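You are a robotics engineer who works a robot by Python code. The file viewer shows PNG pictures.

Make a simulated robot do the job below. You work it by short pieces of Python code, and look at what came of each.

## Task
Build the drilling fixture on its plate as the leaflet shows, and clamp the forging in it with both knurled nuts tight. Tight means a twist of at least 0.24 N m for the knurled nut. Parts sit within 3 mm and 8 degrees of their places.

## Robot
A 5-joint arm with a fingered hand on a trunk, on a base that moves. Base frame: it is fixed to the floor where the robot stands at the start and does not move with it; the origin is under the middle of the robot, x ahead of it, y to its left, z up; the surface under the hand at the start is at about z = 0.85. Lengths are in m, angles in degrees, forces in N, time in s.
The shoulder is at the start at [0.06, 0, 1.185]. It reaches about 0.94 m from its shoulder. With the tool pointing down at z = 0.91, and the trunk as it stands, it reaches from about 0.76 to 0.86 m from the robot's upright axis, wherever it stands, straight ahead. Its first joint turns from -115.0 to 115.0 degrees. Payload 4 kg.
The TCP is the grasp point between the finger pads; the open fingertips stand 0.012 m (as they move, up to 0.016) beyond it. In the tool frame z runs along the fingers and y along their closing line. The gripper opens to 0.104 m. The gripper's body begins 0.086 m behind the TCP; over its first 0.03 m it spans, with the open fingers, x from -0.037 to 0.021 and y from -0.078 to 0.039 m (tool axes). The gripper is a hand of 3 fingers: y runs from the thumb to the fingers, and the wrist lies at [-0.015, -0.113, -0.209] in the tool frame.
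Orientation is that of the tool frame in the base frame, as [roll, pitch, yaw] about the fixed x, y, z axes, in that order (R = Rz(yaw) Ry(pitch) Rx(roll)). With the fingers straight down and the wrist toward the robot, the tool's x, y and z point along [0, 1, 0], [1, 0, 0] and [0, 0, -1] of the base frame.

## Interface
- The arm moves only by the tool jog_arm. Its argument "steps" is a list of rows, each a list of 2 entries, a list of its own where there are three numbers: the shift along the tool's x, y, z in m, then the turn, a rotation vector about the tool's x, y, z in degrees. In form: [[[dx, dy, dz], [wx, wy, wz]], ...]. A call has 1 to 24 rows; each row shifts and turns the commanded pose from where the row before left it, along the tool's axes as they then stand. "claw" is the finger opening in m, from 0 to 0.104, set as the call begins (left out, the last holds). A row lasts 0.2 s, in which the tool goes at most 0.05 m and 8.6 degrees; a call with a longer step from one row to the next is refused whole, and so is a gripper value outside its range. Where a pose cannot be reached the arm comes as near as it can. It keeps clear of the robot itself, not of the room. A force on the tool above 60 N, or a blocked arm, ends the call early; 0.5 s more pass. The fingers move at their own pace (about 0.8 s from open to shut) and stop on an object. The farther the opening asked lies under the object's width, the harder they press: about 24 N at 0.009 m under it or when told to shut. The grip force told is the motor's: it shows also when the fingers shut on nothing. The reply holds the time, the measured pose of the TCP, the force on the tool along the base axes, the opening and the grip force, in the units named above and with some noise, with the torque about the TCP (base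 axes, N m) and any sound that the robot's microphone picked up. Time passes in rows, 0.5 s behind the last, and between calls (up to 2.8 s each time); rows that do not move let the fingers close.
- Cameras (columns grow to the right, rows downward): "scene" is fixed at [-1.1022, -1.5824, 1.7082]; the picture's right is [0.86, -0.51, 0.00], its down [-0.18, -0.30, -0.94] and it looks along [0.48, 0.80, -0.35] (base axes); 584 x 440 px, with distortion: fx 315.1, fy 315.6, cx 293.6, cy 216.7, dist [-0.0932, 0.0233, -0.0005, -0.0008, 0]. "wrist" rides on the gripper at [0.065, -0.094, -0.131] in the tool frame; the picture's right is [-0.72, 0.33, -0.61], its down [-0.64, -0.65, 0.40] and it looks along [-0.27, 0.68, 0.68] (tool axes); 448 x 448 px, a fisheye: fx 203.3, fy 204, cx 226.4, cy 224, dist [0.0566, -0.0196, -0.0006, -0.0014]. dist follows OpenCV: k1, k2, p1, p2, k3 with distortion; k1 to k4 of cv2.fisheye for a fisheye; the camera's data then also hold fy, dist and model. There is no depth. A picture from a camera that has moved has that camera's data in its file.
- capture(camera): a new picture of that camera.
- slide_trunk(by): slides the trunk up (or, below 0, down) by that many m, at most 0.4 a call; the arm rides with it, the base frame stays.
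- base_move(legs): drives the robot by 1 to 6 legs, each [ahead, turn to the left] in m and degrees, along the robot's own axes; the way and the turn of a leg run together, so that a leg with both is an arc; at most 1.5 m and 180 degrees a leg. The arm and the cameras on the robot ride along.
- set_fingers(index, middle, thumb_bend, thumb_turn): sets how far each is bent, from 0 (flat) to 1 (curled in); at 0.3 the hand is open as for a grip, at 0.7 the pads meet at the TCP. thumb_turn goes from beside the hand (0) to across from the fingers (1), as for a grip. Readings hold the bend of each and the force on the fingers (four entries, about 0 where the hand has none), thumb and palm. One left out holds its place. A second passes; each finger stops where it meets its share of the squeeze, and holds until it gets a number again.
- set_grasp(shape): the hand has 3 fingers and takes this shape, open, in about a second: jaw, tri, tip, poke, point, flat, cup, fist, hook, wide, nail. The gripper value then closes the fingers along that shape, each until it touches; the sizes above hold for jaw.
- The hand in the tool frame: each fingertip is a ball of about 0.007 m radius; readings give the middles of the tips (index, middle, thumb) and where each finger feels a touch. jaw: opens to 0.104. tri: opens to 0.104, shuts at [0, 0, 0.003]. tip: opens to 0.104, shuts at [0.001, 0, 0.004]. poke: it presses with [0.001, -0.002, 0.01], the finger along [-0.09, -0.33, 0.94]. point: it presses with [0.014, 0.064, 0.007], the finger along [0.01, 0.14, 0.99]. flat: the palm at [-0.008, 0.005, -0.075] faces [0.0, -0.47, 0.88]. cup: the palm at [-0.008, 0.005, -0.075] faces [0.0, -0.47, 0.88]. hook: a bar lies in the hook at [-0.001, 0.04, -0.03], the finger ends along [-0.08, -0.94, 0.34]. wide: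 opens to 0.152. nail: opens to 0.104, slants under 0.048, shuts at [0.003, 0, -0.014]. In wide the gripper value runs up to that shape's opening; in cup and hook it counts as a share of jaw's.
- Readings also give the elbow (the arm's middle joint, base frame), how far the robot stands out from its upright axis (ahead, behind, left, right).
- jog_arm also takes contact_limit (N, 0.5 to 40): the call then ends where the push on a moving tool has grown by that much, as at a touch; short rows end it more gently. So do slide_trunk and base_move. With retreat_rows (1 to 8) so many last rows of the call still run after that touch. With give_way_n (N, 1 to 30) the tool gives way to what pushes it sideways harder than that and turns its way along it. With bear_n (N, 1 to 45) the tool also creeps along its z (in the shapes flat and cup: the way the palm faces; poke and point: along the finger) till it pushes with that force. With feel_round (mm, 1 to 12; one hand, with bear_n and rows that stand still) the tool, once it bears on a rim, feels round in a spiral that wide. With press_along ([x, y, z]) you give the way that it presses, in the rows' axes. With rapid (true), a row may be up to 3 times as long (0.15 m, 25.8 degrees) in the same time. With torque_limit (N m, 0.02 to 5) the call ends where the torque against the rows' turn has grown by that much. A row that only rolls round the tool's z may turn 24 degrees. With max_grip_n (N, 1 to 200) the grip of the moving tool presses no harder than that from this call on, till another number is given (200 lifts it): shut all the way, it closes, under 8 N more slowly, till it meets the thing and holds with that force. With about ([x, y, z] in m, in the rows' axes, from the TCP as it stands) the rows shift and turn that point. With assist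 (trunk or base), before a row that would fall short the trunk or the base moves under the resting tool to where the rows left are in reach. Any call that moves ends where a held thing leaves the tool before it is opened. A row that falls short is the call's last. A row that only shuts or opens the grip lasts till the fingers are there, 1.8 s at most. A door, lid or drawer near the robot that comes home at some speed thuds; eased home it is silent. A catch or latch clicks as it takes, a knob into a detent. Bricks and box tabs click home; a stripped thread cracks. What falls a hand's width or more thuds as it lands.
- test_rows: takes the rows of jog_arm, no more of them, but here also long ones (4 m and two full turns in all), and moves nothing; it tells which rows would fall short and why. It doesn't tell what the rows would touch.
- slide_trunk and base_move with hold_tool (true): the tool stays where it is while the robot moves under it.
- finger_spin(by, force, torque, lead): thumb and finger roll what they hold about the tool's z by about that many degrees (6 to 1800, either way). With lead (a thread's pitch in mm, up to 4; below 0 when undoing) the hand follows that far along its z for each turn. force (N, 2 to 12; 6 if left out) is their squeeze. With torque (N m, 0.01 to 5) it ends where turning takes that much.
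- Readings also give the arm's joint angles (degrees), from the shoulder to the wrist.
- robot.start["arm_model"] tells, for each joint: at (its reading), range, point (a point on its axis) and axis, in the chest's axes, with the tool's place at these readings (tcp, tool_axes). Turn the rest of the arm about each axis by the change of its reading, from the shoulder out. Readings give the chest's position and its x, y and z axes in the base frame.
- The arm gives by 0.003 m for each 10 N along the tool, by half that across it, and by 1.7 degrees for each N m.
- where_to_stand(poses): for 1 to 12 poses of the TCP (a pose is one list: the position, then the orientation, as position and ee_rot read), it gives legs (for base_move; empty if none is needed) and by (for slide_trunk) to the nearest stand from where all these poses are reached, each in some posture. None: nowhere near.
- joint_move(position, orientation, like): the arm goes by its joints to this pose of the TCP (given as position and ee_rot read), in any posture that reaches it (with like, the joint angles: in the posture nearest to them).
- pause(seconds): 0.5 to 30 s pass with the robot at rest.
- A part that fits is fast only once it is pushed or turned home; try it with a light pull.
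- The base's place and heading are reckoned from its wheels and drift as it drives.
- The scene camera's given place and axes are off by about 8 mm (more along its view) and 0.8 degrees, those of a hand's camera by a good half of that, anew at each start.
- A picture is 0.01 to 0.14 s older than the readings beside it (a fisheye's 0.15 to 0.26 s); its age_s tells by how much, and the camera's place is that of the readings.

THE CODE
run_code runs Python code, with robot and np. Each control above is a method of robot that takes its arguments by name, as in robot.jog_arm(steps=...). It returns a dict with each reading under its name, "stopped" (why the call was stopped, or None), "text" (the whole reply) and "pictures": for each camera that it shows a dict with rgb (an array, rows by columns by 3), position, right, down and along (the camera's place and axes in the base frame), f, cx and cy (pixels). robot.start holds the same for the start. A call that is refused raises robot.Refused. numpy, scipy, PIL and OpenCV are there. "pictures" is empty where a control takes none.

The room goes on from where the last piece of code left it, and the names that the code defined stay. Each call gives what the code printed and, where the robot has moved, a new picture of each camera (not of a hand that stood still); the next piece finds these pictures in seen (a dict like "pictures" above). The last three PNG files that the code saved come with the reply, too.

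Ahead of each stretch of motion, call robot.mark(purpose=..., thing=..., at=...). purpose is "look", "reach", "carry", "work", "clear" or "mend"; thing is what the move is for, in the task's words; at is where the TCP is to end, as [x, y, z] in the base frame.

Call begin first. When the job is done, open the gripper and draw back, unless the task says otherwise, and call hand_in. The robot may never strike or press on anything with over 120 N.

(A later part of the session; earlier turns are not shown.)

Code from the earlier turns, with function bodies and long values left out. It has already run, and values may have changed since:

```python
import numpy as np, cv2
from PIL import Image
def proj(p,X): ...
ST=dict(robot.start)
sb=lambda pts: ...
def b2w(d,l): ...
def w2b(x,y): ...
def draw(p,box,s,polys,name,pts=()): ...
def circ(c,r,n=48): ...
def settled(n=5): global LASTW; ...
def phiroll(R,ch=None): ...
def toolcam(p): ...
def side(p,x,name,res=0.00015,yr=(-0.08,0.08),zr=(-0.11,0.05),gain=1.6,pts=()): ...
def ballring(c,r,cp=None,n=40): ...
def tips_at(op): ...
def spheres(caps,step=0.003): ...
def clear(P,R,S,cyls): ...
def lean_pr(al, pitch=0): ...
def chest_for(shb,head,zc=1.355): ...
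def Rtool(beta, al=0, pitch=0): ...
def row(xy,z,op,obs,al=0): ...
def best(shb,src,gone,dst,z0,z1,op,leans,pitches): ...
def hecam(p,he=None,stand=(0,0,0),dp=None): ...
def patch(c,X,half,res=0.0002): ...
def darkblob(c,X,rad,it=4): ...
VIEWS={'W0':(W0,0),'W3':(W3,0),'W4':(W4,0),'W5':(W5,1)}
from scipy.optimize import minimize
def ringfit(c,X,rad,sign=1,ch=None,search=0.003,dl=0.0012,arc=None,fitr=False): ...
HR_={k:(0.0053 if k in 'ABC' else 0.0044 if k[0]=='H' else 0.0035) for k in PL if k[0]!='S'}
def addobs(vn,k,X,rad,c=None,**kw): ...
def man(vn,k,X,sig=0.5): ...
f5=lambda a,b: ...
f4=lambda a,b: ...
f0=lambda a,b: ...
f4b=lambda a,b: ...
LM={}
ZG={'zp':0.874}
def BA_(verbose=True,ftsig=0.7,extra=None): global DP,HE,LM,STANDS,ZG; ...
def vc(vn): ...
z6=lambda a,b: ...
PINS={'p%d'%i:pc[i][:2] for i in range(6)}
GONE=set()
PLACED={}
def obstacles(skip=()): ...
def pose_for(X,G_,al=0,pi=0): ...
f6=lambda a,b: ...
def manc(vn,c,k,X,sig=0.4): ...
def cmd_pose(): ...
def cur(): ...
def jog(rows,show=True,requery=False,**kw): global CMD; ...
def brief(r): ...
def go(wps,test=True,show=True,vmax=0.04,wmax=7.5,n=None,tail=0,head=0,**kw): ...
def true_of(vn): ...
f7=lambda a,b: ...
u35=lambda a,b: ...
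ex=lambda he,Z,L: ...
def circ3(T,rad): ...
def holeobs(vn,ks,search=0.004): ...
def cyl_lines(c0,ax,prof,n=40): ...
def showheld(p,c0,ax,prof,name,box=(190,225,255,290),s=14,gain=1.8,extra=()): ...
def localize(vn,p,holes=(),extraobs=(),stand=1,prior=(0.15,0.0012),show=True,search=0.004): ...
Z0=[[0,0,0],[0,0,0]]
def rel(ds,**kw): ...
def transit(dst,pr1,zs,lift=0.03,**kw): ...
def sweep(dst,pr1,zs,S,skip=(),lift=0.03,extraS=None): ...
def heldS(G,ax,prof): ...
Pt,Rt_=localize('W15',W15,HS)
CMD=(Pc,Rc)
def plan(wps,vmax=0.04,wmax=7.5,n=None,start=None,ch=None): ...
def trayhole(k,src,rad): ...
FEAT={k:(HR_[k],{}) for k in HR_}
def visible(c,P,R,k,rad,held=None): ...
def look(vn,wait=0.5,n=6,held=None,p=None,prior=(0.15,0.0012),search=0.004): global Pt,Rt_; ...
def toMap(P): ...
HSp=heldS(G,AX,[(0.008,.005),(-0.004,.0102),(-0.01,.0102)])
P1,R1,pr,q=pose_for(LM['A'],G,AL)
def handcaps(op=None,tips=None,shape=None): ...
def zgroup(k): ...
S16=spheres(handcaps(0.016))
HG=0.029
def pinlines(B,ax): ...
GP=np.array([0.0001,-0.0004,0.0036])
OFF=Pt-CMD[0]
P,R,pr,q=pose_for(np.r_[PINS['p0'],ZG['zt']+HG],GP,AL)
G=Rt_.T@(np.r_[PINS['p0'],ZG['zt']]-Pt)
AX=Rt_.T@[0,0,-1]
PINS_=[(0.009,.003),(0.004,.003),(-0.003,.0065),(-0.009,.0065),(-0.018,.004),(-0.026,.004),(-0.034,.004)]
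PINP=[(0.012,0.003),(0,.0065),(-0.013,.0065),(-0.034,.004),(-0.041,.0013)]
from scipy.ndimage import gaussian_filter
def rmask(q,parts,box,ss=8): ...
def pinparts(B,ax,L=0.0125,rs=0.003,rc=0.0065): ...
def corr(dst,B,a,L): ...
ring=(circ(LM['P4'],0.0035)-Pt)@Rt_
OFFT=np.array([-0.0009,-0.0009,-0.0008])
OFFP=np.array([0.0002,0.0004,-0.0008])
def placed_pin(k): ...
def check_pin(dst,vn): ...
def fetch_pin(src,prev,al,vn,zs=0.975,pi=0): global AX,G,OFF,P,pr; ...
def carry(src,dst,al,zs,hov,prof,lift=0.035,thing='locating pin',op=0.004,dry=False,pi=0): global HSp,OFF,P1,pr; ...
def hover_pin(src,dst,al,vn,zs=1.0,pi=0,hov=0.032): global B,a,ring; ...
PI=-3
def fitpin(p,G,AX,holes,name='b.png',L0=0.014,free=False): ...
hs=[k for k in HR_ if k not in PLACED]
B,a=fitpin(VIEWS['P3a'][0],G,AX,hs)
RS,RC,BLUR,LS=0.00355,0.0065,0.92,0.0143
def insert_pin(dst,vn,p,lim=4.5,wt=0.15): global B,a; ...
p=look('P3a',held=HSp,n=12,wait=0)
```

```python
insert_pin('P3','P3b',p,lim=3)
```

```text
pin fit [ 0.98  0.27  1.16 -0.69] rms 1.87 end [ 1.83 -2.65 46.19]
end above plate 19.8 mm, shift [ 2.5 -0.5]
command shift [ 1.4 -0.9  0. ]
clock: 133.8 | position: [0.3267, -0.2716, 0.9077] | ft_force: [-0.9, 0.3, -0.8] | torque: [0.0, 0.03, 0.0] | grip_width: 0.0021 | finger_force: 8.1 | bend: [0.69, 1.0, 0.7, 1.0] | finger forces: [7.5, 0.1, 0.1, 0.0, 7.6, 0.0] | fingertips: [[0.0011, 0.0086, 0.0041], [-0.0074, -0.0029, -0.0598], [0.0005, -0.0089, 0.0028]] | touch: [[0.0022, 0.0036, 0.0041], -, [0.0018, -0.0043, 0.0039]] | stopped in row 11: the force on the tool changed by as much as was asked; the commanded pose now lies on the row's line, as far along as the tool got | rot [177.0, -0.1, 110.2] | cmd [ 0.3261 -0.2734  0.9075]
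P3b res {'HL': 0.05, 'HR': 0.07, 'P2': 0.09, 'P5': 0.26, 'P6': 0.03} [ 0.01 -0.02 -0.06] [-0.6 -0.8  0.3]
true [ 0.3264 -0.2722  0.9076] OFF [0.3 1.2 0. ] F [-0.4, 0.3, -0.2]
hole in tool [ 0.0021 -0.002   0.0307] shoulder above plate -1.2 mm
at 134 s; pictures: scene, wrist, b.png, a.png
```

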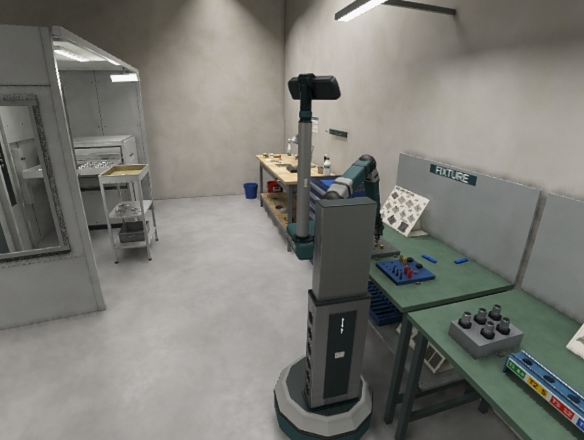

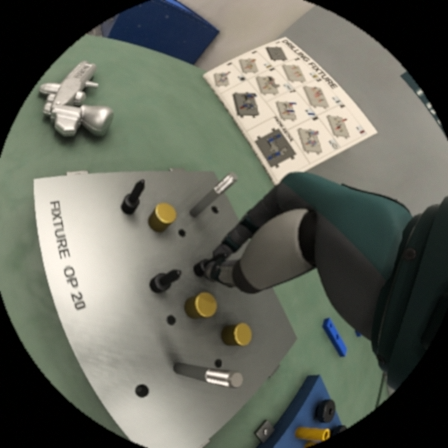

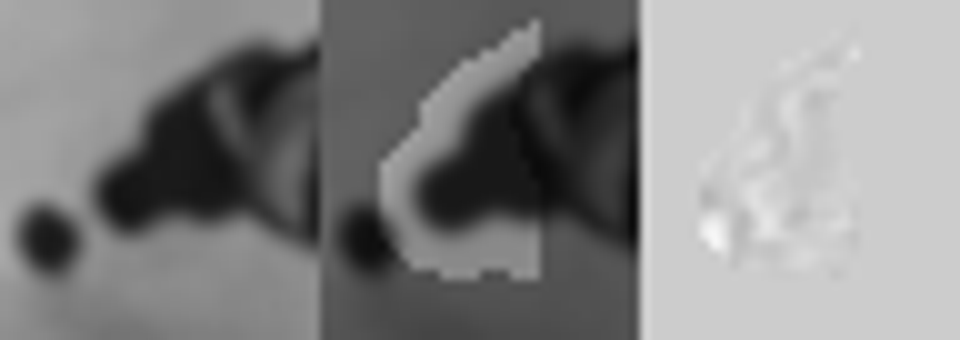

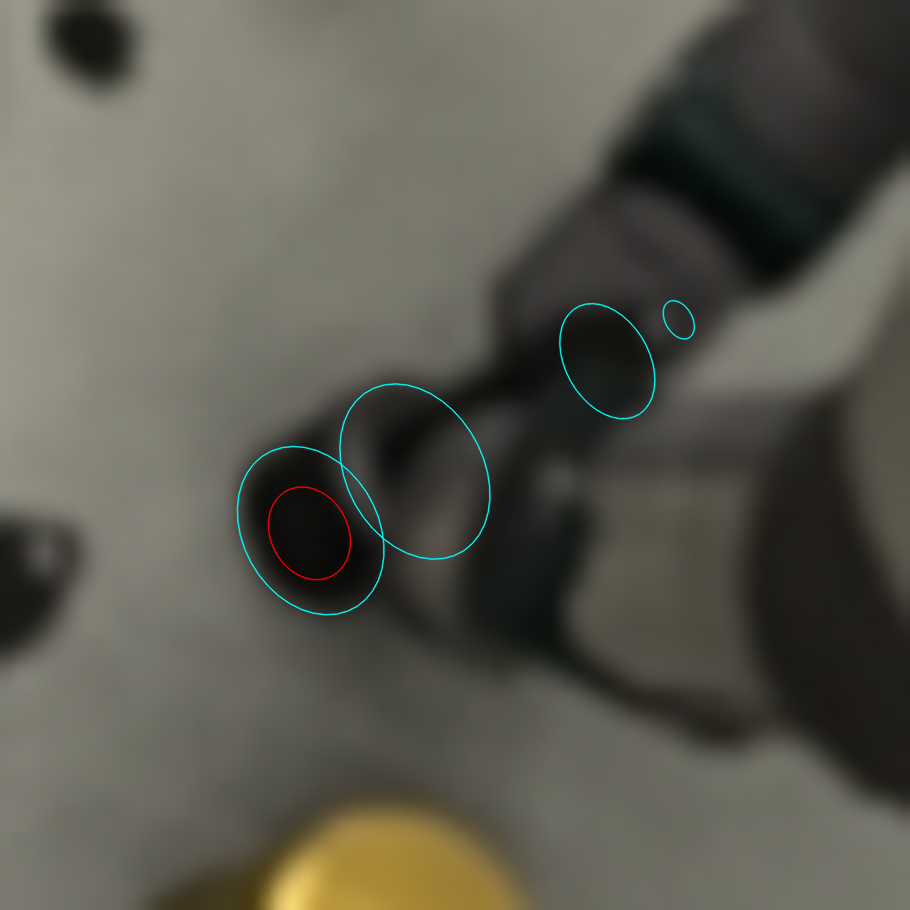

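```python
placed_pin('P3')
_obst=obstacles
def obstacles(skip=()): return _obst(list(skip)+[k[1:] for k in skip if k[0]=='R'])
GP=np.array([-0.0005,-0.0004,0.0036]); HG=0.0305
S14=spheres(handcaps(0.014))
for al in(-30,-25,-15,-10,0,10,25,30):
    out=[]
    for k in['P5','P6','P2']:
        P,R,pr,q=pose_for(LM[k]+[0,0,HG-0.001],GP,al,PI); c=clear(P,R,S14,obstacles()); out.append('%s %.0f %s'%(k,c[0]*1e3,c[1]))
    for k,sk in[('p3',[]),('p4',['p3']),('p5',['p3','p4'])]:
        P,R,pr,q=pose_for(np.r_[PINS[k],ZG['zt']+HG],GP,al,PI); c=clear(P,R,S16,obstacles([k]+sk)); out.append('%s %.0f %s'%(k,c[0]*1e3,c[1]))
    print(al,' | '.join(out),q.round(0))
```

```text
-30 P5 -10 P4 | P6 6 C | P2 10 SLt | p3 18 p4 | p4 21 p5 | p5 18 h0 [ 97.  57.   0. 140.   0. -66. -42.]
-25 P5 -8 P4 | P6 6 C | P2 7 SLt | p3 20 p4 | p4 22 h0 | p5 16 h0 [ 97.  55.   0. 140.   0. -61. -36.]
-15 P5 -4 P4 | P6 5 C | P2 -1 SLt | p3 22 p4 | p4 16 h0 | p5 16 h1 [ 99.  53.   0. 139.   0. -54. -23.]
-10 P5 0 P4 | P6 5 C | P2 -4 SLt | p3 23 p4 | p4 13 h0 | p5 13 h1 [100.  52.   0. 138.   0. -51. -15.]
0 P5 6 B | P6 5 C | P2 -6 SLt | p3 18 p4 | p4 10 h0 | p5 10 h1 [101.  52.   0. 138.   0. -50.  -0.]
10 P5 5 B | P6 5 C | P2 -8 SLt | p3 13 p4 | p4 13 p5 | p5 13 h1 [103.  53.   0. 139.   0. -53.  15.]
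25 P5 3 SRt | P6 7 C | P2 3 SLt | p3 3 p4 | p4 3 p5 | p5 23 h1 [104.  58.   0. 140.   0. -65.  36.]
30 P5 -1 SRt | P6 7 C | P2 5 A | p3 1 p4 | p4 1 p5 | p5 26 h1 [104.  61.   0. 140.   0. -70.  42.]
at 134 s; pictures: none, as the robot has not moved
```

```python
fetch_pin('p3','P3',3,'p3',pi=PI)
hover_pin('p3','P5',3,'P5a',pi=PI)
```

```text
sweep (np.float64(5.4), 'B', 0)
p3a res {'P6': 0.19, 's0': 0.03, 's1': 0.18, 'w0': 0.19, 'tr1': 0.29, 'tr2': 0.32, 'tr0': 0.56, 'tq0': 0.2, 'tq1': 0.35, 'tq2': 0.24} [-0.07 -0.16 -0.09] [ 0.2 -0.5  0.6]
true [ 0.1494 -0.5851  0.9231] OFF [-1.3 -0.3 -1.3] F [0.0, -0.1, 0.3]
err [ 0.0004 -0.0005  0.0005]
clock: 142.1 | position: [0.1512, -0.5825, 0.9064] | ft_force: [2.2, 7.5, -0.5] | mean force: [0.56, 2.47, 0.15] | torque: [0.0, -0.04, 0.01] | grip_width: 0.0029 | finger_force: 11.6 | bend: [0.71, 0.94, 0.69, 1.0] | finger forces: [9.4, 0.0, 0.0, 0.0, 0.1, 0.0] | fingertips: [[0.0021, 0.0039, 0.0033], [-0.0091, -0.0038, -0.0491], [0.0, -0.0066, 0.002]] | touch: [[-0.0026, 0.0031, 0.0039], -, -] | rot [176.7, -3.0, 69.8] | cmd [ 0.1508 -0.5849  0.9065]
p3b res {'P6': 0.06, 's0': 0.13, 's1': 0.06, 'w0': 0.16, 'tr1': 0.19, 'tr2': 0.26, 'tr0': 0.37, 'tq0': 0.14, 'tq1': 0.32, 'tq2': 0.27} [ 0.01 -0.18  0.01] [-0.4 -0.5  0.5]
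true [ 0.1508 -0.5826  0.9062] OFF [-0.   2.3 -0.3] F [2.2, 7.5, -0.5]
shoulder in tool [-0.0053 -0.0021  0.0345] [-0.0529 -0.0564  0.997 ] grip point [-0.0037 -0.0003  0.0036]
Traceback (most recent call last):
  File "code70", line 2, in <module>
    fetch_pin('p3','P3',3,'p3',pi=PI)
    ~~~~~~~~~^^^^^^^^^^^^^^^^^^^^^^^^
  File "code65", line 15, in fetch_pin
    t=ST['touch']; assert ST['finger forces'][0]>6 and ST['finger forces'][4]>6 and abs(t[0][1]-t[2][1])>0.004
                          ^^^^^^^^^^^^^^^^^^^^^^^^^^^^^^^^^^^^^^^^^^^^^^^^^^^^^^^^^^^^^^^^^^^^^^^^^^^^^^^^^^^^
AssertionError
at 142 s; pictures: scene, wrist
```

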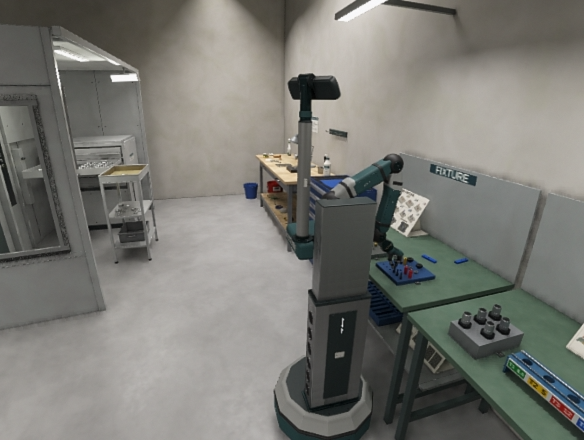

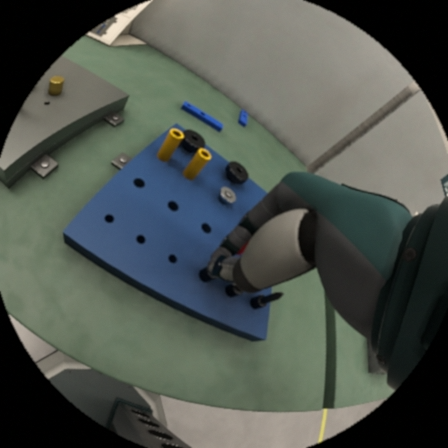

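```python
robot.mark(purpose='mend',thing='locating pin',at=P.tolist())
r=jog([Z0]*2,claw=0.018)
p=look('p3c',wait=0.5); X=np.r_[PINS['p3'],ZG['zt']+HG]; print('pin in tool',Rt_.T@(X-Pt))
q=vc('p3c'); q['rgb']=np.clip(q['rgbf']*1.8,0,255).astype(np.uint8)
draw(q,(180,220,300,320),9,[(L,(0,255,255)) for k in('p3','p4','p5') for L in pinlines(np.r_[PINS[k],ZG['zt']],[0,0,-1])],'a.png')
print({k:(LM['tq'+k[1]][:2]-PINS[k]).round(4) for k in('p0','p1','p2')})
```

```text
clock: 144.2 | position: [0.1512, -0.5827, 0.9061] | ft_force: [0.1, 0.2, -0.1] | mean force: [0.66, 1.23, 0.36] | torque: [0.0, 0.0, -0.01] | grip_width: 0.0182 | finger_force: 0.0 | bend: [0.62, 0.94, 0.62, 1.0] | finger forces: [0.0, 0.0, 0.1, 0.1, 0.1, 0.0] | fingertips: [[0.0001, 0.0157, 0.0043], [-0.0087, -0.0034, -0.0485], [0.0, -0.0169, 0.0029]] | rot [176.9, -3.3, 70.0] | cmd [ 0.1508 -0.5849  0.9065]
p3c res {'P6': 0.04, 's0': 0.17, 's1': 0.15, 'w0': 0.13, 'tr1': 0.07, 'tr2': 0.21, 'tr0': 0.49, 'tq0': 0.15, 'tq1': 0.37, 'tq2': 0.23} [-0.   -0.24  0.01] [-0.7 -0.6  0.6]
true [ 0.1505 -0.5827  0.9059] OFF [-0.3  2.2 -0.6] F [0.3, 0.9, -0.3]
pin in tool [-0.0035 -0.0001  0.0038]
{'p0': array([-0.,  0.]), 'p1': array([-0.,  0.]), 'p2': array([0., 0.])}
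at 145 s; pictures: scene, wrist, a.png
```

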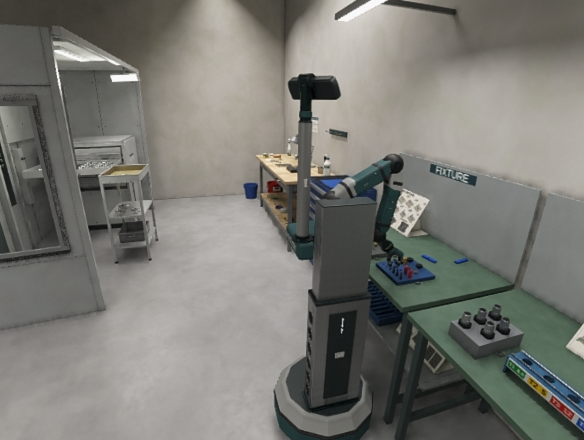

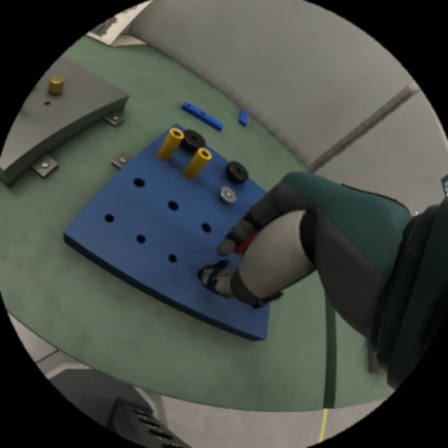

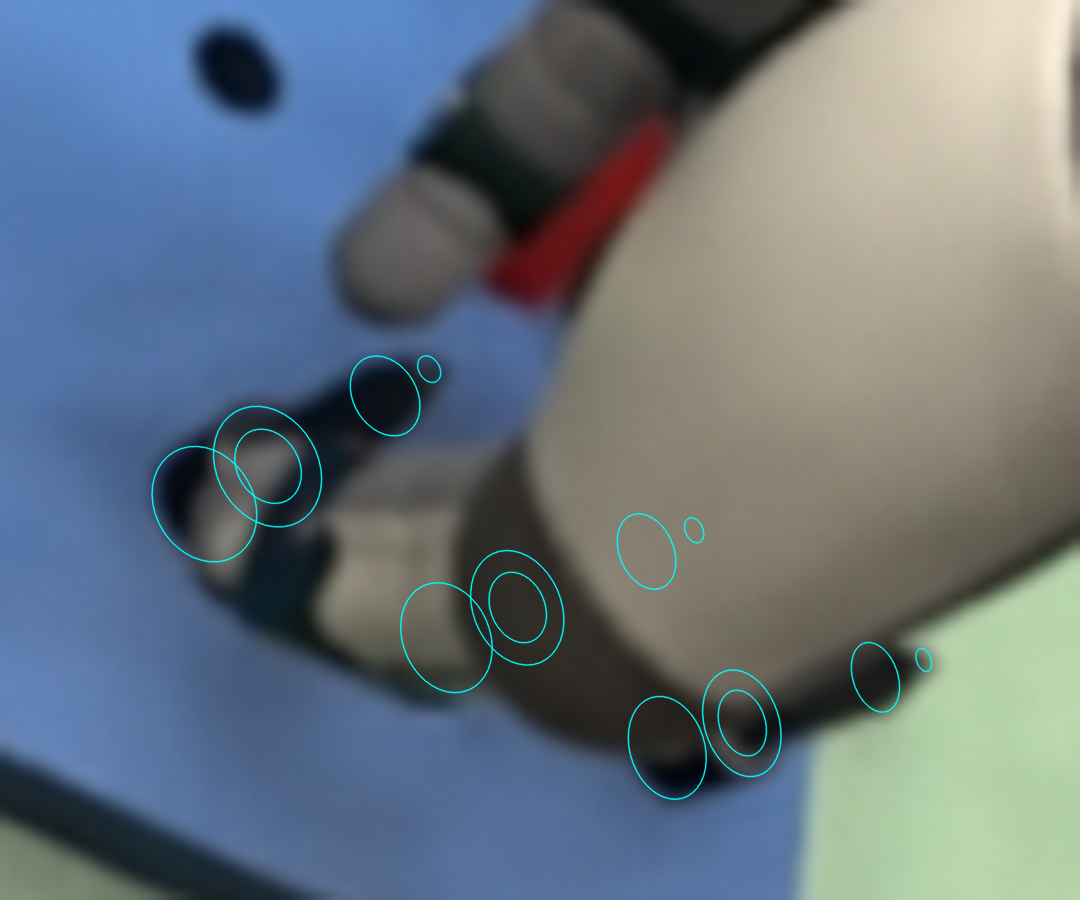

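```python
HG=0.0295; GP=np.array([0.0004,-0.0002,0.0036])
d=Rt_@np.array([-0.0018,0,0]); d[2]=-0.001
r=rel([d*.5,d*.5],show=False)
p=look('p3d',wait=0.5); X=np.r_[PINS['p3'],ZG['zt']+HG]; print('pin in tool',Rt_.T@(X-Pt))
q=vc('p3d'); q['rgb']=np.clip(q['rgbf']*1.8,0,255).astype(np.uint8)
draw(q,(180,220,300,320),9,[(L,(0,255,255)) for k in('p3',) for L in pinlines(np.r_[PINS[k],ZG['zt']],[0,0,-1])],'a.png')
```

```text
p3d res {'P6': 0.1, 's0': 0.09, 's1': 0.22, 'w0': 0.33, 'tr1': 0.11, 'tr2': 0.19, 'tr0': 0.36, 'tq0': 0.11, 'tq1': 0.35, 'tq2': 0.27} [-0.   -0.37 -0.07] [ 0.   0.3 -0.5]
true [ 0.1498 -0.5866  0.9057] OFF [-0.4 -0.1  0.2] F [-0.2, -0.4, -0.3]
pin in tool [ 0.0004 -0.0008  0.0048]
at 146 s; pictures: scene, wrist, a.png
```

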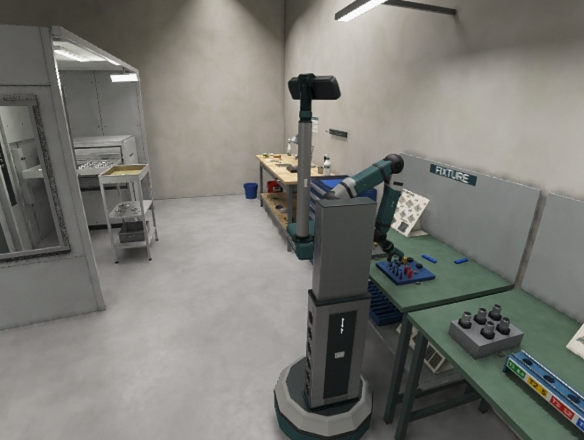

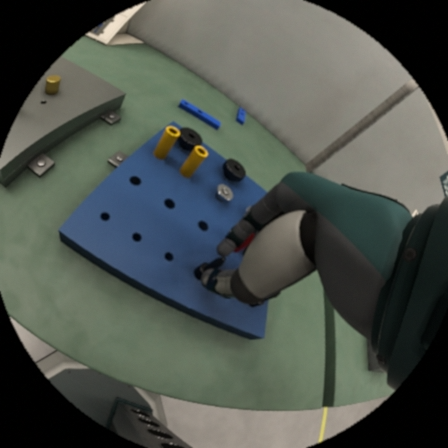

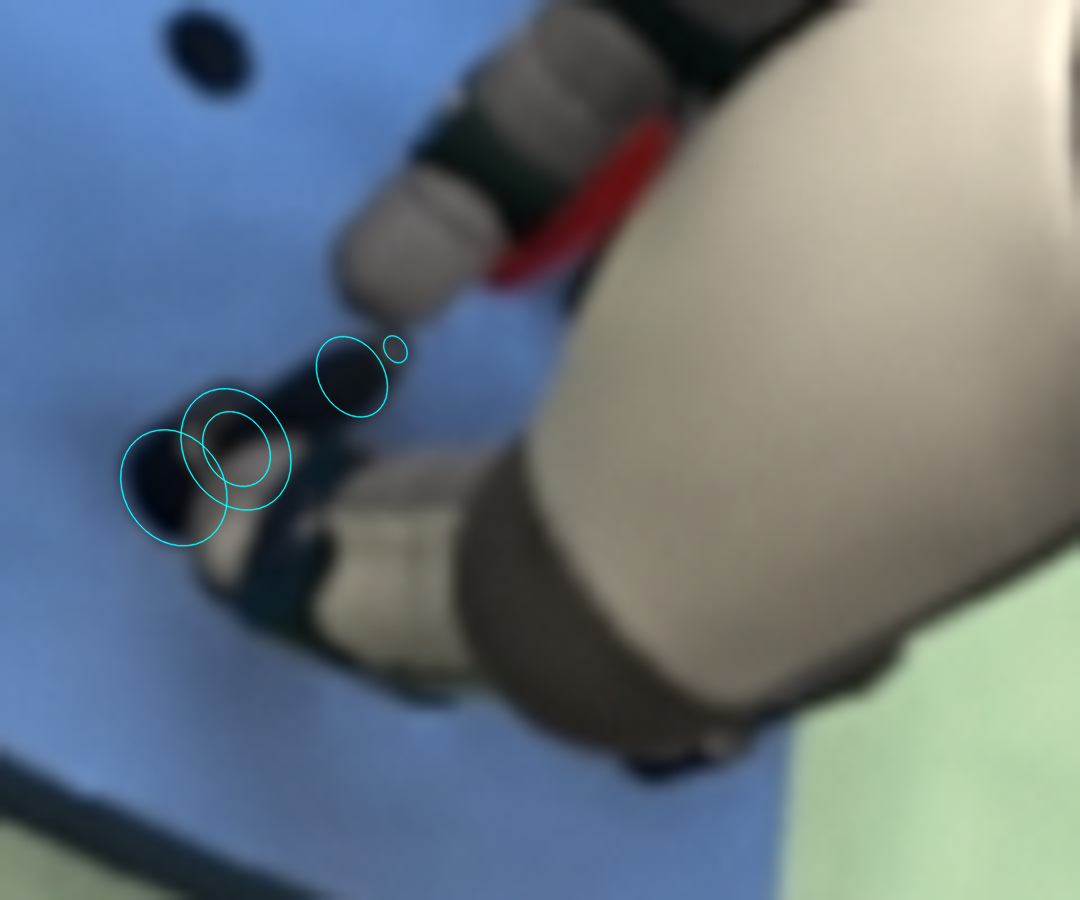

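```python
robot.mark(purpose='reach',thing='locating pin',at=(Pt-[0,0,0.0013]).tolist())
r=rel([[0,0,-0.0013],[0,0,0],[0,0,0]],claw=0.0,max_grip_n=10)
def gripped(src,vn):
    global G,AX
    p=look(vn,wait=0.5); G=Rt_.T@(np.r_[PINS[src],ZG['zt']]-Pt); AX=Rt_.T@[0,0,-1]; print('shoulder in tool',G,AX,'grip point',G-AX*(G[2]-0.0036)/AX[2],ST['touch'],ST['finger forces'])
    t=ST['touch']; assert ST['finger forces'][0]>4 and ST['finger forces'][4]>4 and abs(t[0][1]-t[2][1])>0.0055
gripped('p3','p3e')
hover_pin('p3','P5',3,'P5a',pi=PI)
```

```text
clock: 147.1 | position: [0.1511, -0.586, 0.9057] | ft_force: [0.7, -0.6, 1.0] | mean force: [-0.02, -0.15, 0.24] | torque: [0.02, -0.04, 0.01] | grip_width: 0.0001 | finger_force: 9.8 | bend: [0.68, 0.94, 0.68, 1.0] | finger forces: [10.5, 0.1, 0.0, 0.0, 9.7, 0.0] | fingertips: [[0.0021, 0.0046, 0.0042], [-0.0088, -0.0032, -0.0488], [0.0, -0.0133, 0.0041]] | touch: [[0.0007, 0.0005, 0.0041], -, [-0.0001, -0.008, 0.0045]] | rot [176.9, -3.1, 69.4] | cmd [ 0.1502 -0.5866  0.9042]
p3e res {'P6': 0.15, 's0': 0.03, 's1': 0.18, 'w0': 0.21, 'tr1': 0.21, 'tr2': 0.19, 'tr0': 0.38, 'tq0': 0.1, 'tq1': 0.29, 'tq2': 0.22} [-0.09 -0.3  -0.06] [ 0.3 -0.5  1.1]
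true [ 0.1496 -0.5867  0.9043] OFF [-0.6 -0.2  0.1] F [0.0, -0.9, 0.1]
shoulder in tool [-0.001  -0.0023  0.0328] [-0.0547 -0.0574  0.9968] grip point [ 0.0006 -0.0006  0.0036] [[0.0009, 0.0027, 0.0043], None, [0.0012, -0.0046, 0.0026]] [9.3, 0.0, 0.1, 0.0, 9.4, 0.1]
sweep (np.float64(11.4), 'SRt', 45)
clock: 151.2 | position: [0.2737, -0.2855, 0.9411] | ft_force: [0.4, 0.7, -0.5] | torque: [-0.03, 0.0, -0.02] | grip_width: 0.0019 | finger_force: 9.8 | bend: [0.69, 1.0, 0.68, 1.0] | finger forces: [9.2, 0.1, 0.0, 0.0, 9.3, 0.0] | fingertips: [[0.0012, 0.0082, 0.0041], [-0.0079, -0.0022, -0.0582], [-0.0001, -0.0092, 0.0033]] | touch: [[0.0014, 0.0033, 0.0042], -, [0.0016, -0.005, 0.0028]] | rot [177.0, -3.0, 106.8] | cmd [ 0.274  -0.2873  0.9424]
P5a res {'HL': 0.04, 'HR': 0.13, 'P2': 0.05, 'P5': 0.06, 's0': 0.15, 's1': 0.1, 'tr1': 0.11, 'tr0': 0.1, 'RA': 0.08} [-0.11  0.03  0.06] [ 0.1 -0.4  0.5]
true [ 0.2745 -0.2857  0.9419] OFF [ 0.5  1.5 -0.6] F [-0.1, -0.6, -0.1]
pin fit [-0.49 -0.09 -0.21  0.86] rms 3.09 end [-1.99 -2.26 47.05]
end above plate 17.9 mm, shift [-1.  -1.1]
at 152 s; pictures: scene, wrist, b.png, a.png
```

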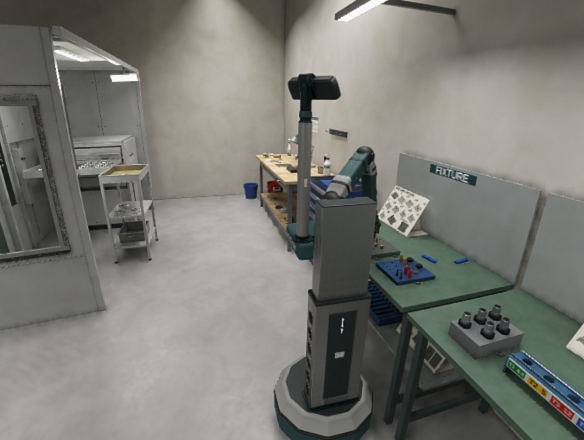

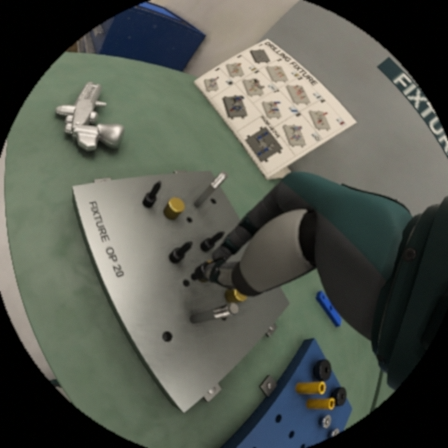

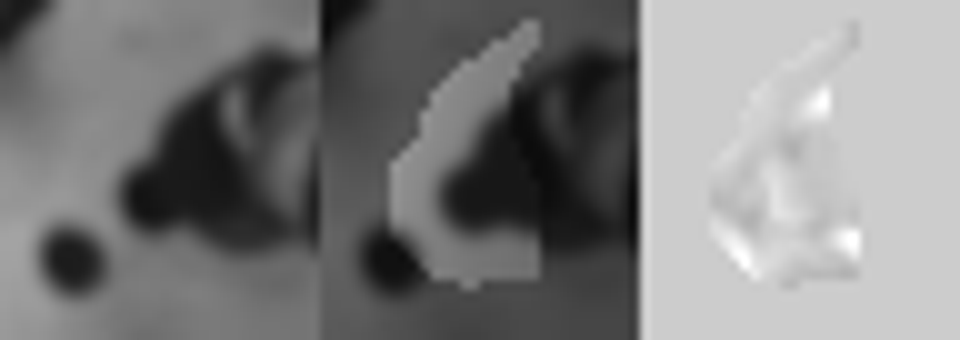

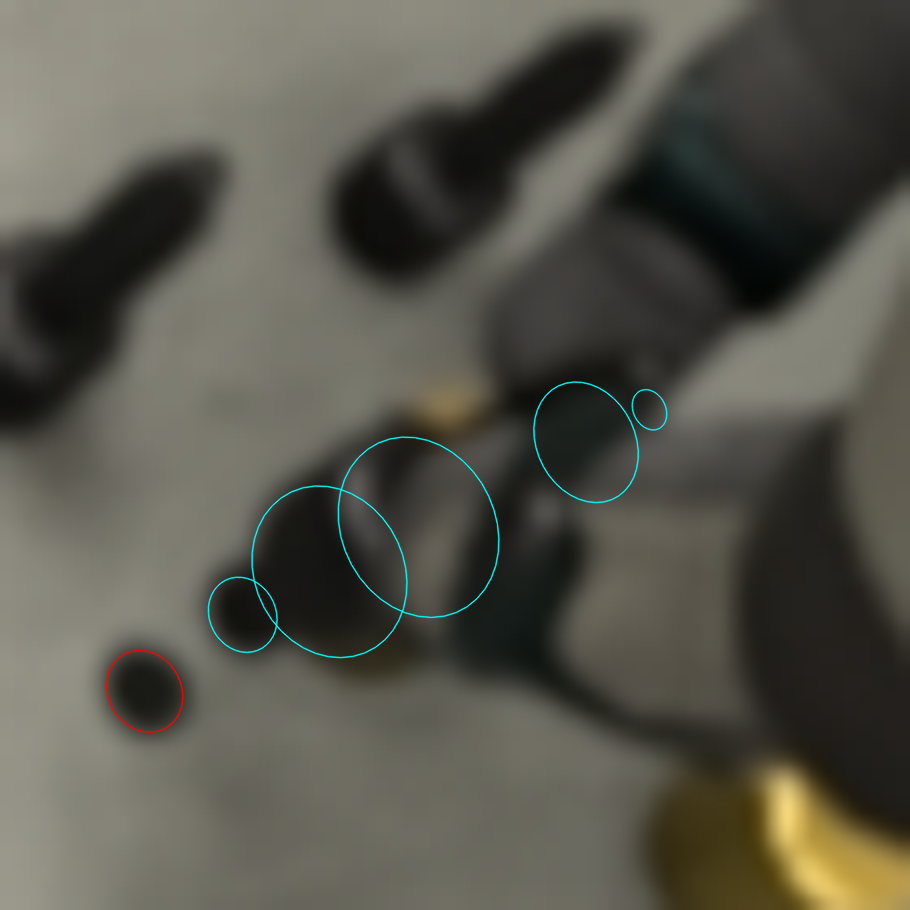

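```python
insert_pin('P5','P5b',VIEWS['P5a'][0],lim=3.5)
```

```text
pin fit [-0.49 -0.09 -0.21  0.86] rms 3.09 end [-1.99 -2.26 47.05]
end above plate 17.9 mm, shift [-1.  -1.1]
command shift [-0.7 -0.1  0. ]
clock: 153.7 | position: [0.2745, -0.2865, 0.9229] | ft_force: [0.8, 0.5, -1.0] | torque: [0.0, 0.0, 0.02] | grip_width: 0.0021 | finger_force: 9.7 | bend: [0.7, 1.0, 0.68, 1.0] | finger forces: [8.4, 0.0, 0.0, 0.1, 8.3, 0.0] | fingertips: [[0.0017, 0.0057, 0.0041], [-0.0079, -0.0022, -0.0582], [-0.0001, -0.0092, 0.0033]] | touch: [[0.0007, 0.0025, 0.0047], -, [0.0004, -0.0054, 0.0023]] | stopped in row 7: the force on the tool changed by as much as was asked; the commanded pose now lies on the row's line, as far along as the tool got | rot [177.0, -3.0, 106.8] | cmd [ 0.2733 -0.2868  0.9237]
P5b res {'HL': 0.08, 'HR': 0.07, 'P2': 0.03, 's0': 0.14, 's1': 0.23, 'tr0': 0.11, 'RA': 0.08} [ 0.04 -0.03  0.13] [-0.9 -0.1  0.1]
true [ 0.2741 -0.2859  0.9234] OFF [ 0.7  1.  -0.3] F [0.4, 0.6, 0.1]
hole in tool [-0.0027 -0.0031  0.0464] shoulder above plate 13.7 mm
at 154 s; pictures: scene, wrist, b.png, a.png
```

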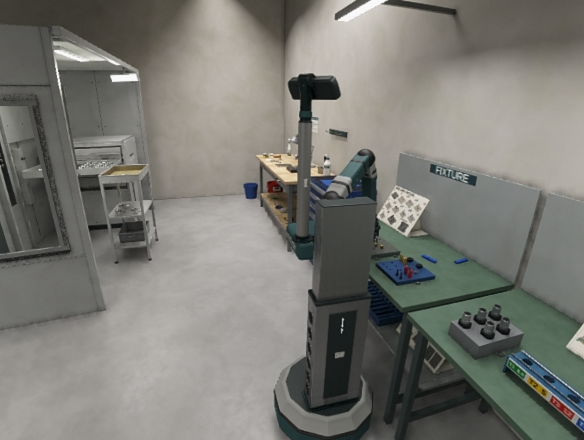

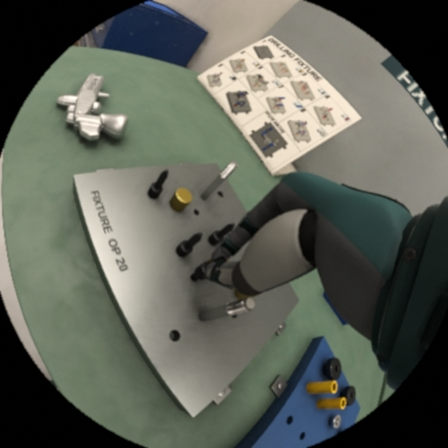

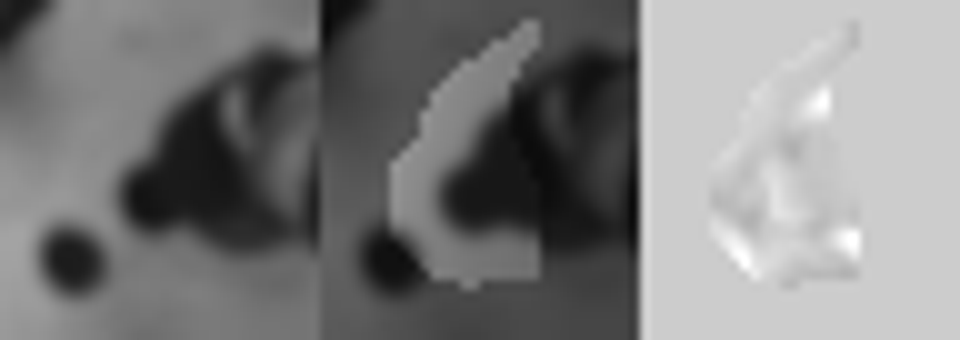

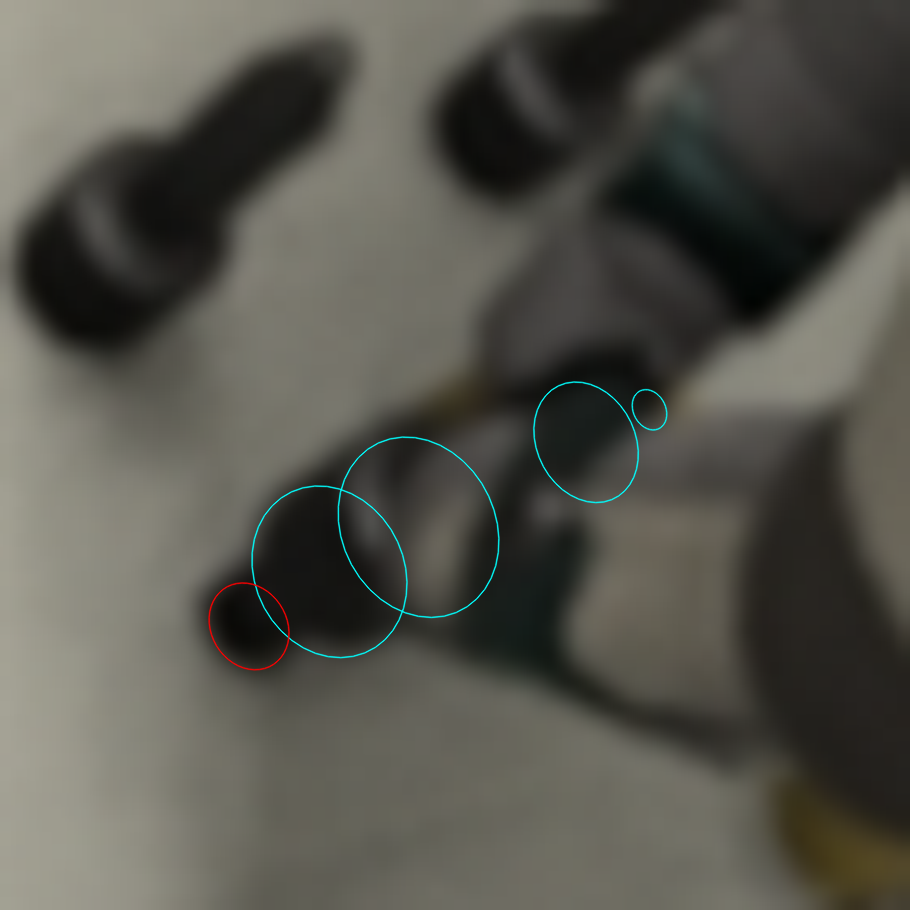

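```python
OFFP=np.array([0.0003,0.0007,-0.0006])
def retry(dst,vn,lim=3.5,dt=None):
    d,hh=corr(dst,B,a,LS)
    if dt is not None: d=Rt_@np.array(dt); d[2]=0
    d=d+0.5*((Pt-CMD[0])-OFFP)*[1,1,0]; print('command shift',(d*1e3).round(1))
    rel([[0,0,0.002],d]+[[0,0,-0.004]]*5+[[0,0,-0.002]],contact_limit=lim); return check_pin(dst,vn)
retry('P5','P5c')
```

```text
end above plate -0.6 mm, shift [-0.6 -0.9]
command shift [-0.4 -0.8  0. ]
clock: 155.7 | position: [0.2728, -0.2866, 0.923] | ft_force: [0.3, 0.0, -0.4] | torque: [0.02, 0.0, 0.01] | grip_width: 0.0016 | finger_force: 10.2 | bend: [0.7, 1.0, 0.68, 1.0] | finger forces: [7.2, 0.0, 0.1, 0.1, 7.2, 0.1] | fingertips: [[0.0012, 0.0039, 0.0039], [-0.009, -0.003, -0.0578], [0.0001, -0.0077, 0.0019]] | touch: [[0.001, 0.0037, 0.0037], -, [0.001, -0.005, 0.0025]] | stopped in row 5: the force on the tool changed by as much as was asked; the commanded pose now lies on the row's line, as far along as the tool got | rot [177.1, -3.0, 106.9] | cmd [ 0.2729 -0.2871  0.9236]
P5c res {'HL': 0.06, 'HR': 0.02, 'P2': 0.04, 's0': 0.1, 's1': 0.35, 'tr0': 0.21, 'RA': 0.05} [-0.05 -0.01  0.02] [-0.2 -0.   0.6]
true [ 0.2731 -0.2875  0.9226] OFF [ 0.2 -0.5 -1. ] F [-0.4, 0.1, 0.1]
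hole in tool [-0.0013 -0.0016  0.0458] shoulder above plate 12.9 mm
at 156 s; pictures: scene, wrist, a.png
```

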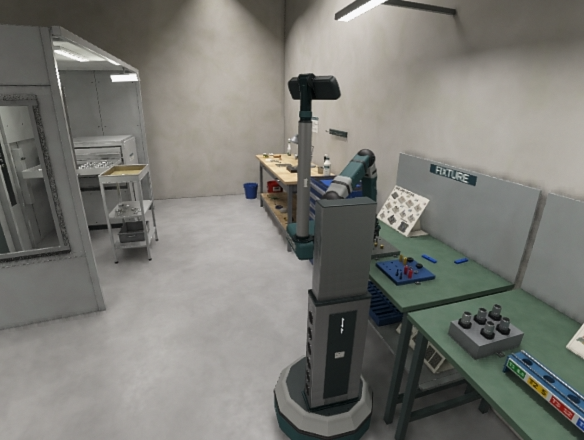

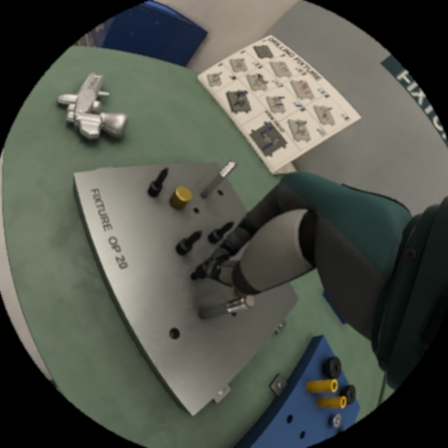

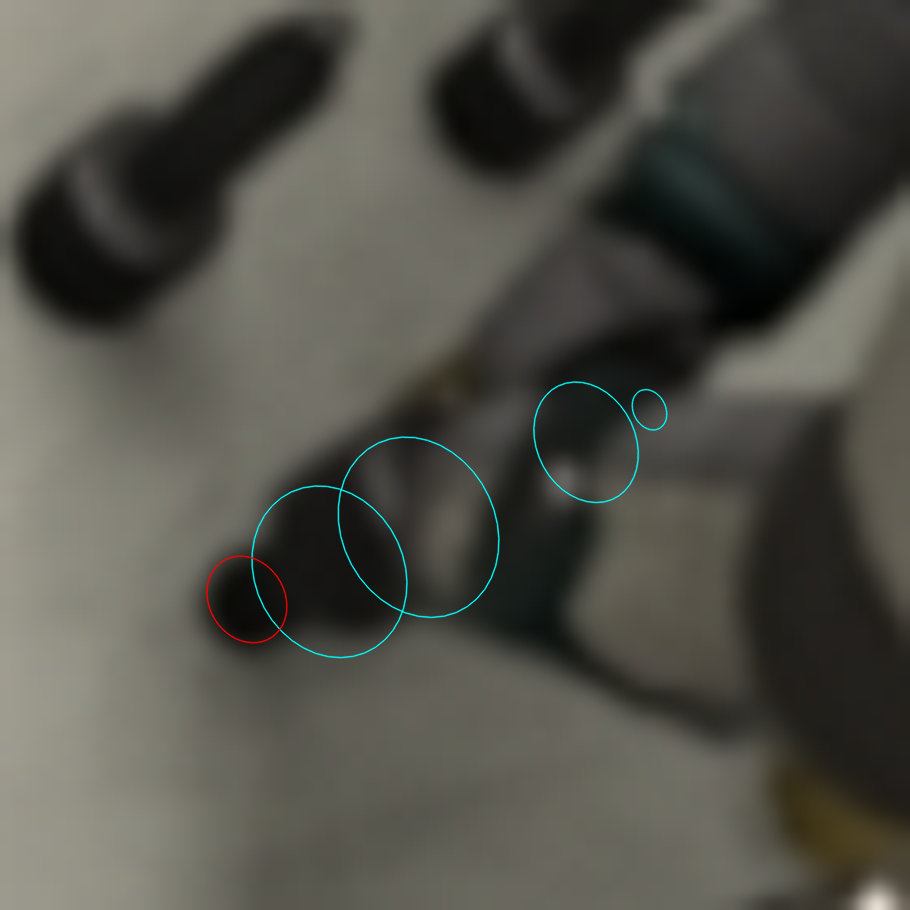

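```python
print(ST['fingertips'],ST['touch'],ST['finger forces'],ST['finger_force'],ST['bend'])
p=VIEWS['P5c'][0]; B,a=fitpin(p,G,AX,[k for k in HR_ if k not in PLACED],L0=LS); corr('P5',B,a,LS); print(B,a,'world axis',Rt_@a)
ims=[np.array(Image.fromarray(np.clip((VIEWS[k][0]['rgbf']/255)**0.6*330,0,255).astype(np.uint8)).crop((185,235,245,290)).resize((660,605),Image.BICUBIC)) for k in('P5a','P5b','P5c','P3a')]
Image.fromarray(np.r_[np.concatenate(ims[:2],1),np.concatenate(ims[2:],1)]).save('a.png')
```

```text
[[0.0012, 0.0039, 0.0039], [-0.009, -0.003, -0.0578], [0.0001, -0.0077, 0.0019]] [[0.0013, 0.0032, 0.0022], None, [0.0011, -0.0053, 0.0032]] [7.2, 0.0, 0.0, 0.0, 7.2, 0.1] 10.0 [0.7, 1.0, 0.68, 1.0]
pin fit [-0.67  1.63  0.28  0.06] rms 2.76 end [-1.5  -3.04 46.87]
end above plate -1.2 mm, shift [1.3 0.6]
[-0.0017 -0.0007  0.0328] [ 0.0115 -0.1651  0.9862] world axis [-0.1305  0.0256 -0.9911]
at 156 s; pictures: b.png, a.png
```

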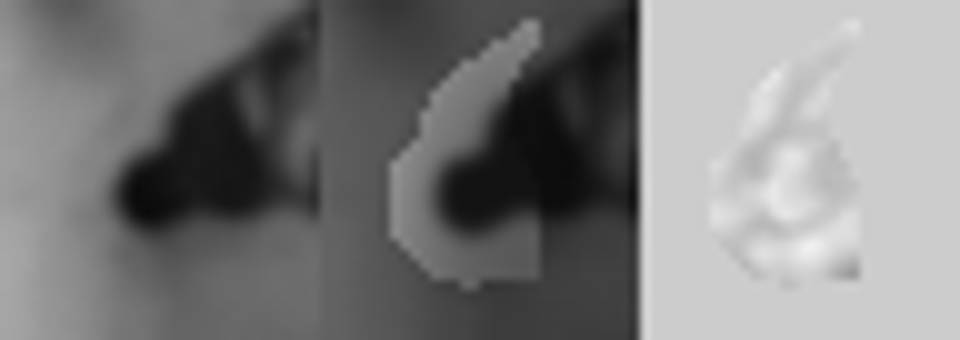

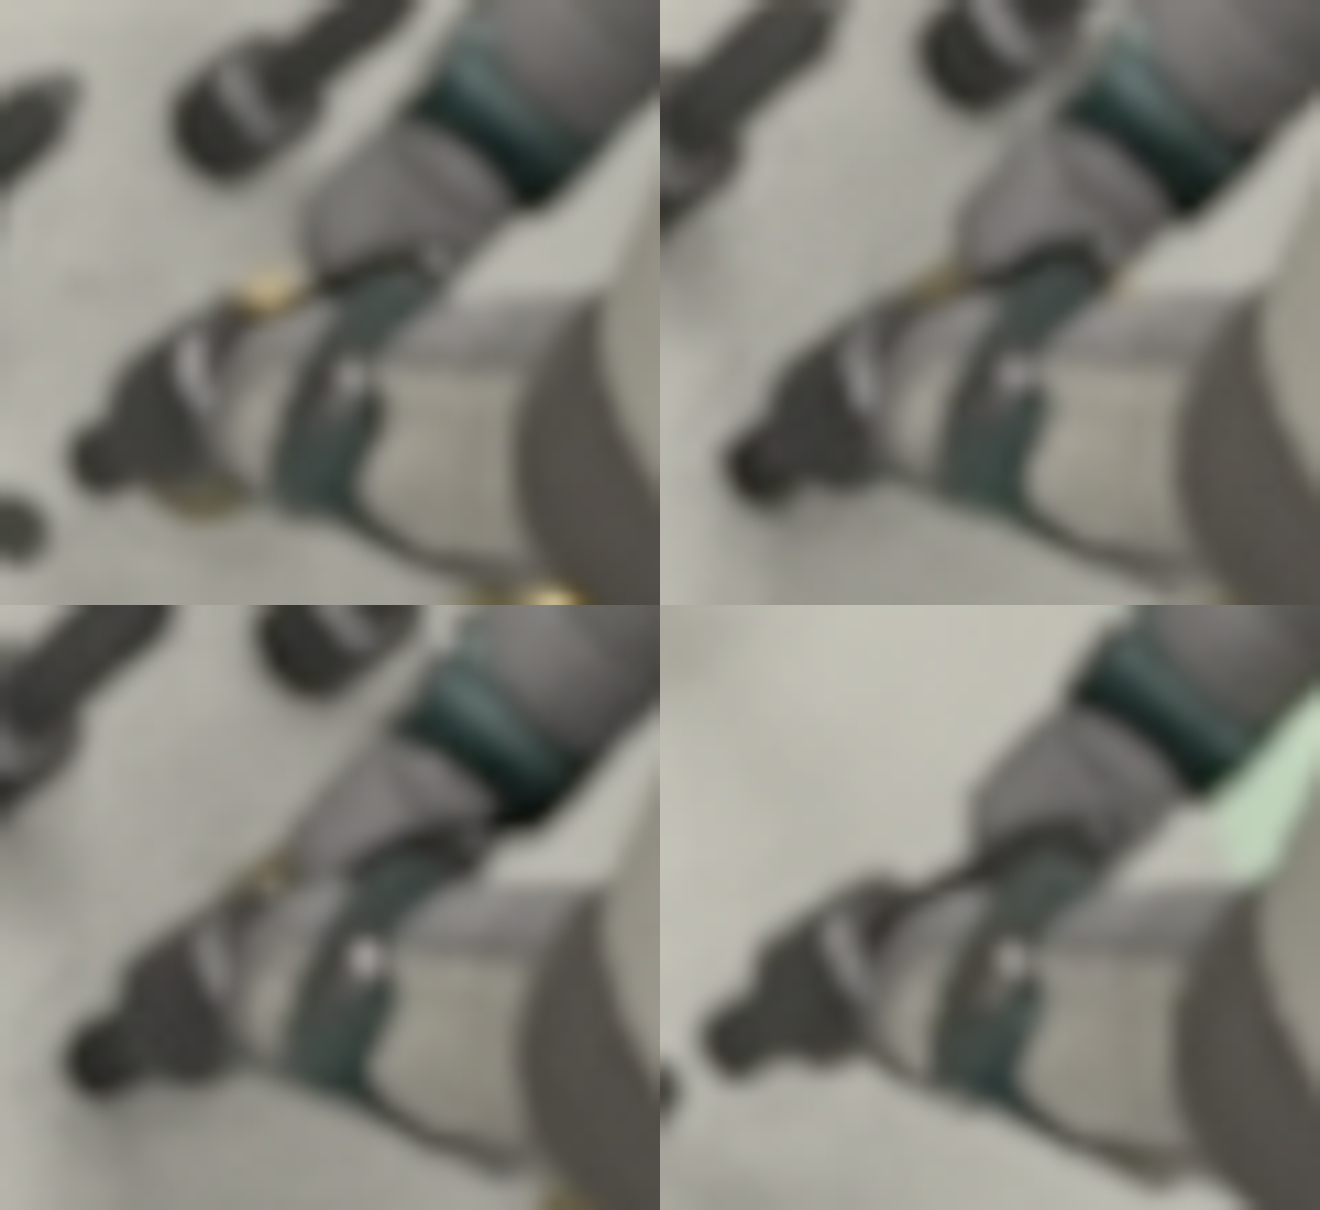

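```python
robot.mark(purpose='work',thing='locating pin',at=P1.tolist())
vert=lambda:(CMD[1].T@np.array([0,0,-1.])).tolist()
r=jog([Z0]*5,bear_n=3,feel_round=2.5,press_along=vert(),max_grip_n=12)
B,a=G+[0,0,-0.0015],AX
check_pin('P5','P5d')
```

```text
clock: 159.5 | position: [0.273, -0.2865, 0.9182] | ft_force: [1.3, -1.0, 0.4] | mean force: [0.2, -0.02, 0.6] | torque: [0.0, -0.02, 0.02] | grip_width: 0.0 | finger_force: 6.6 | bend: [0.68, 0.93, 0.7, 1.0] | finger forces: [0.1, 0.0, 0.0, 0.0, 0.0, 0.0] | fingertips: [[0.0012, 0.0039, 0.0039], [-0.0089, -0.0039, -0.048], [0.0001, -0.0064, 0.0036]] | the tool went since the first touch: [0.0004, 0.001, -0.0021] | stopped in row 5: the held thing left the tool; the commanded pose is now the measured one | rot [177.1, -3.1, 106.9] | cmd [ 0.2734 -0.2858  0.9185]
P5d res {'HL': 0.2, 'HR': 0.06, 'P2': 0.08, 's0': 0.16, 's1': 0.26, 'tr0': 0.17, 'RA': 0.11} [ 0.05 -0.   -0.01] [-0.4  0.4 -0.2]
true [ 0.2738 -0.2859  0.9176] OFF [ 0.4 -0.1 -0.8] F [0.7, 0.7, 0.1]
hole in tool [-0.0024 -0.0025  0.0407] shoulder above plate 9.5 mm
at 161 s; pictures: scene, wrist, a.png
```

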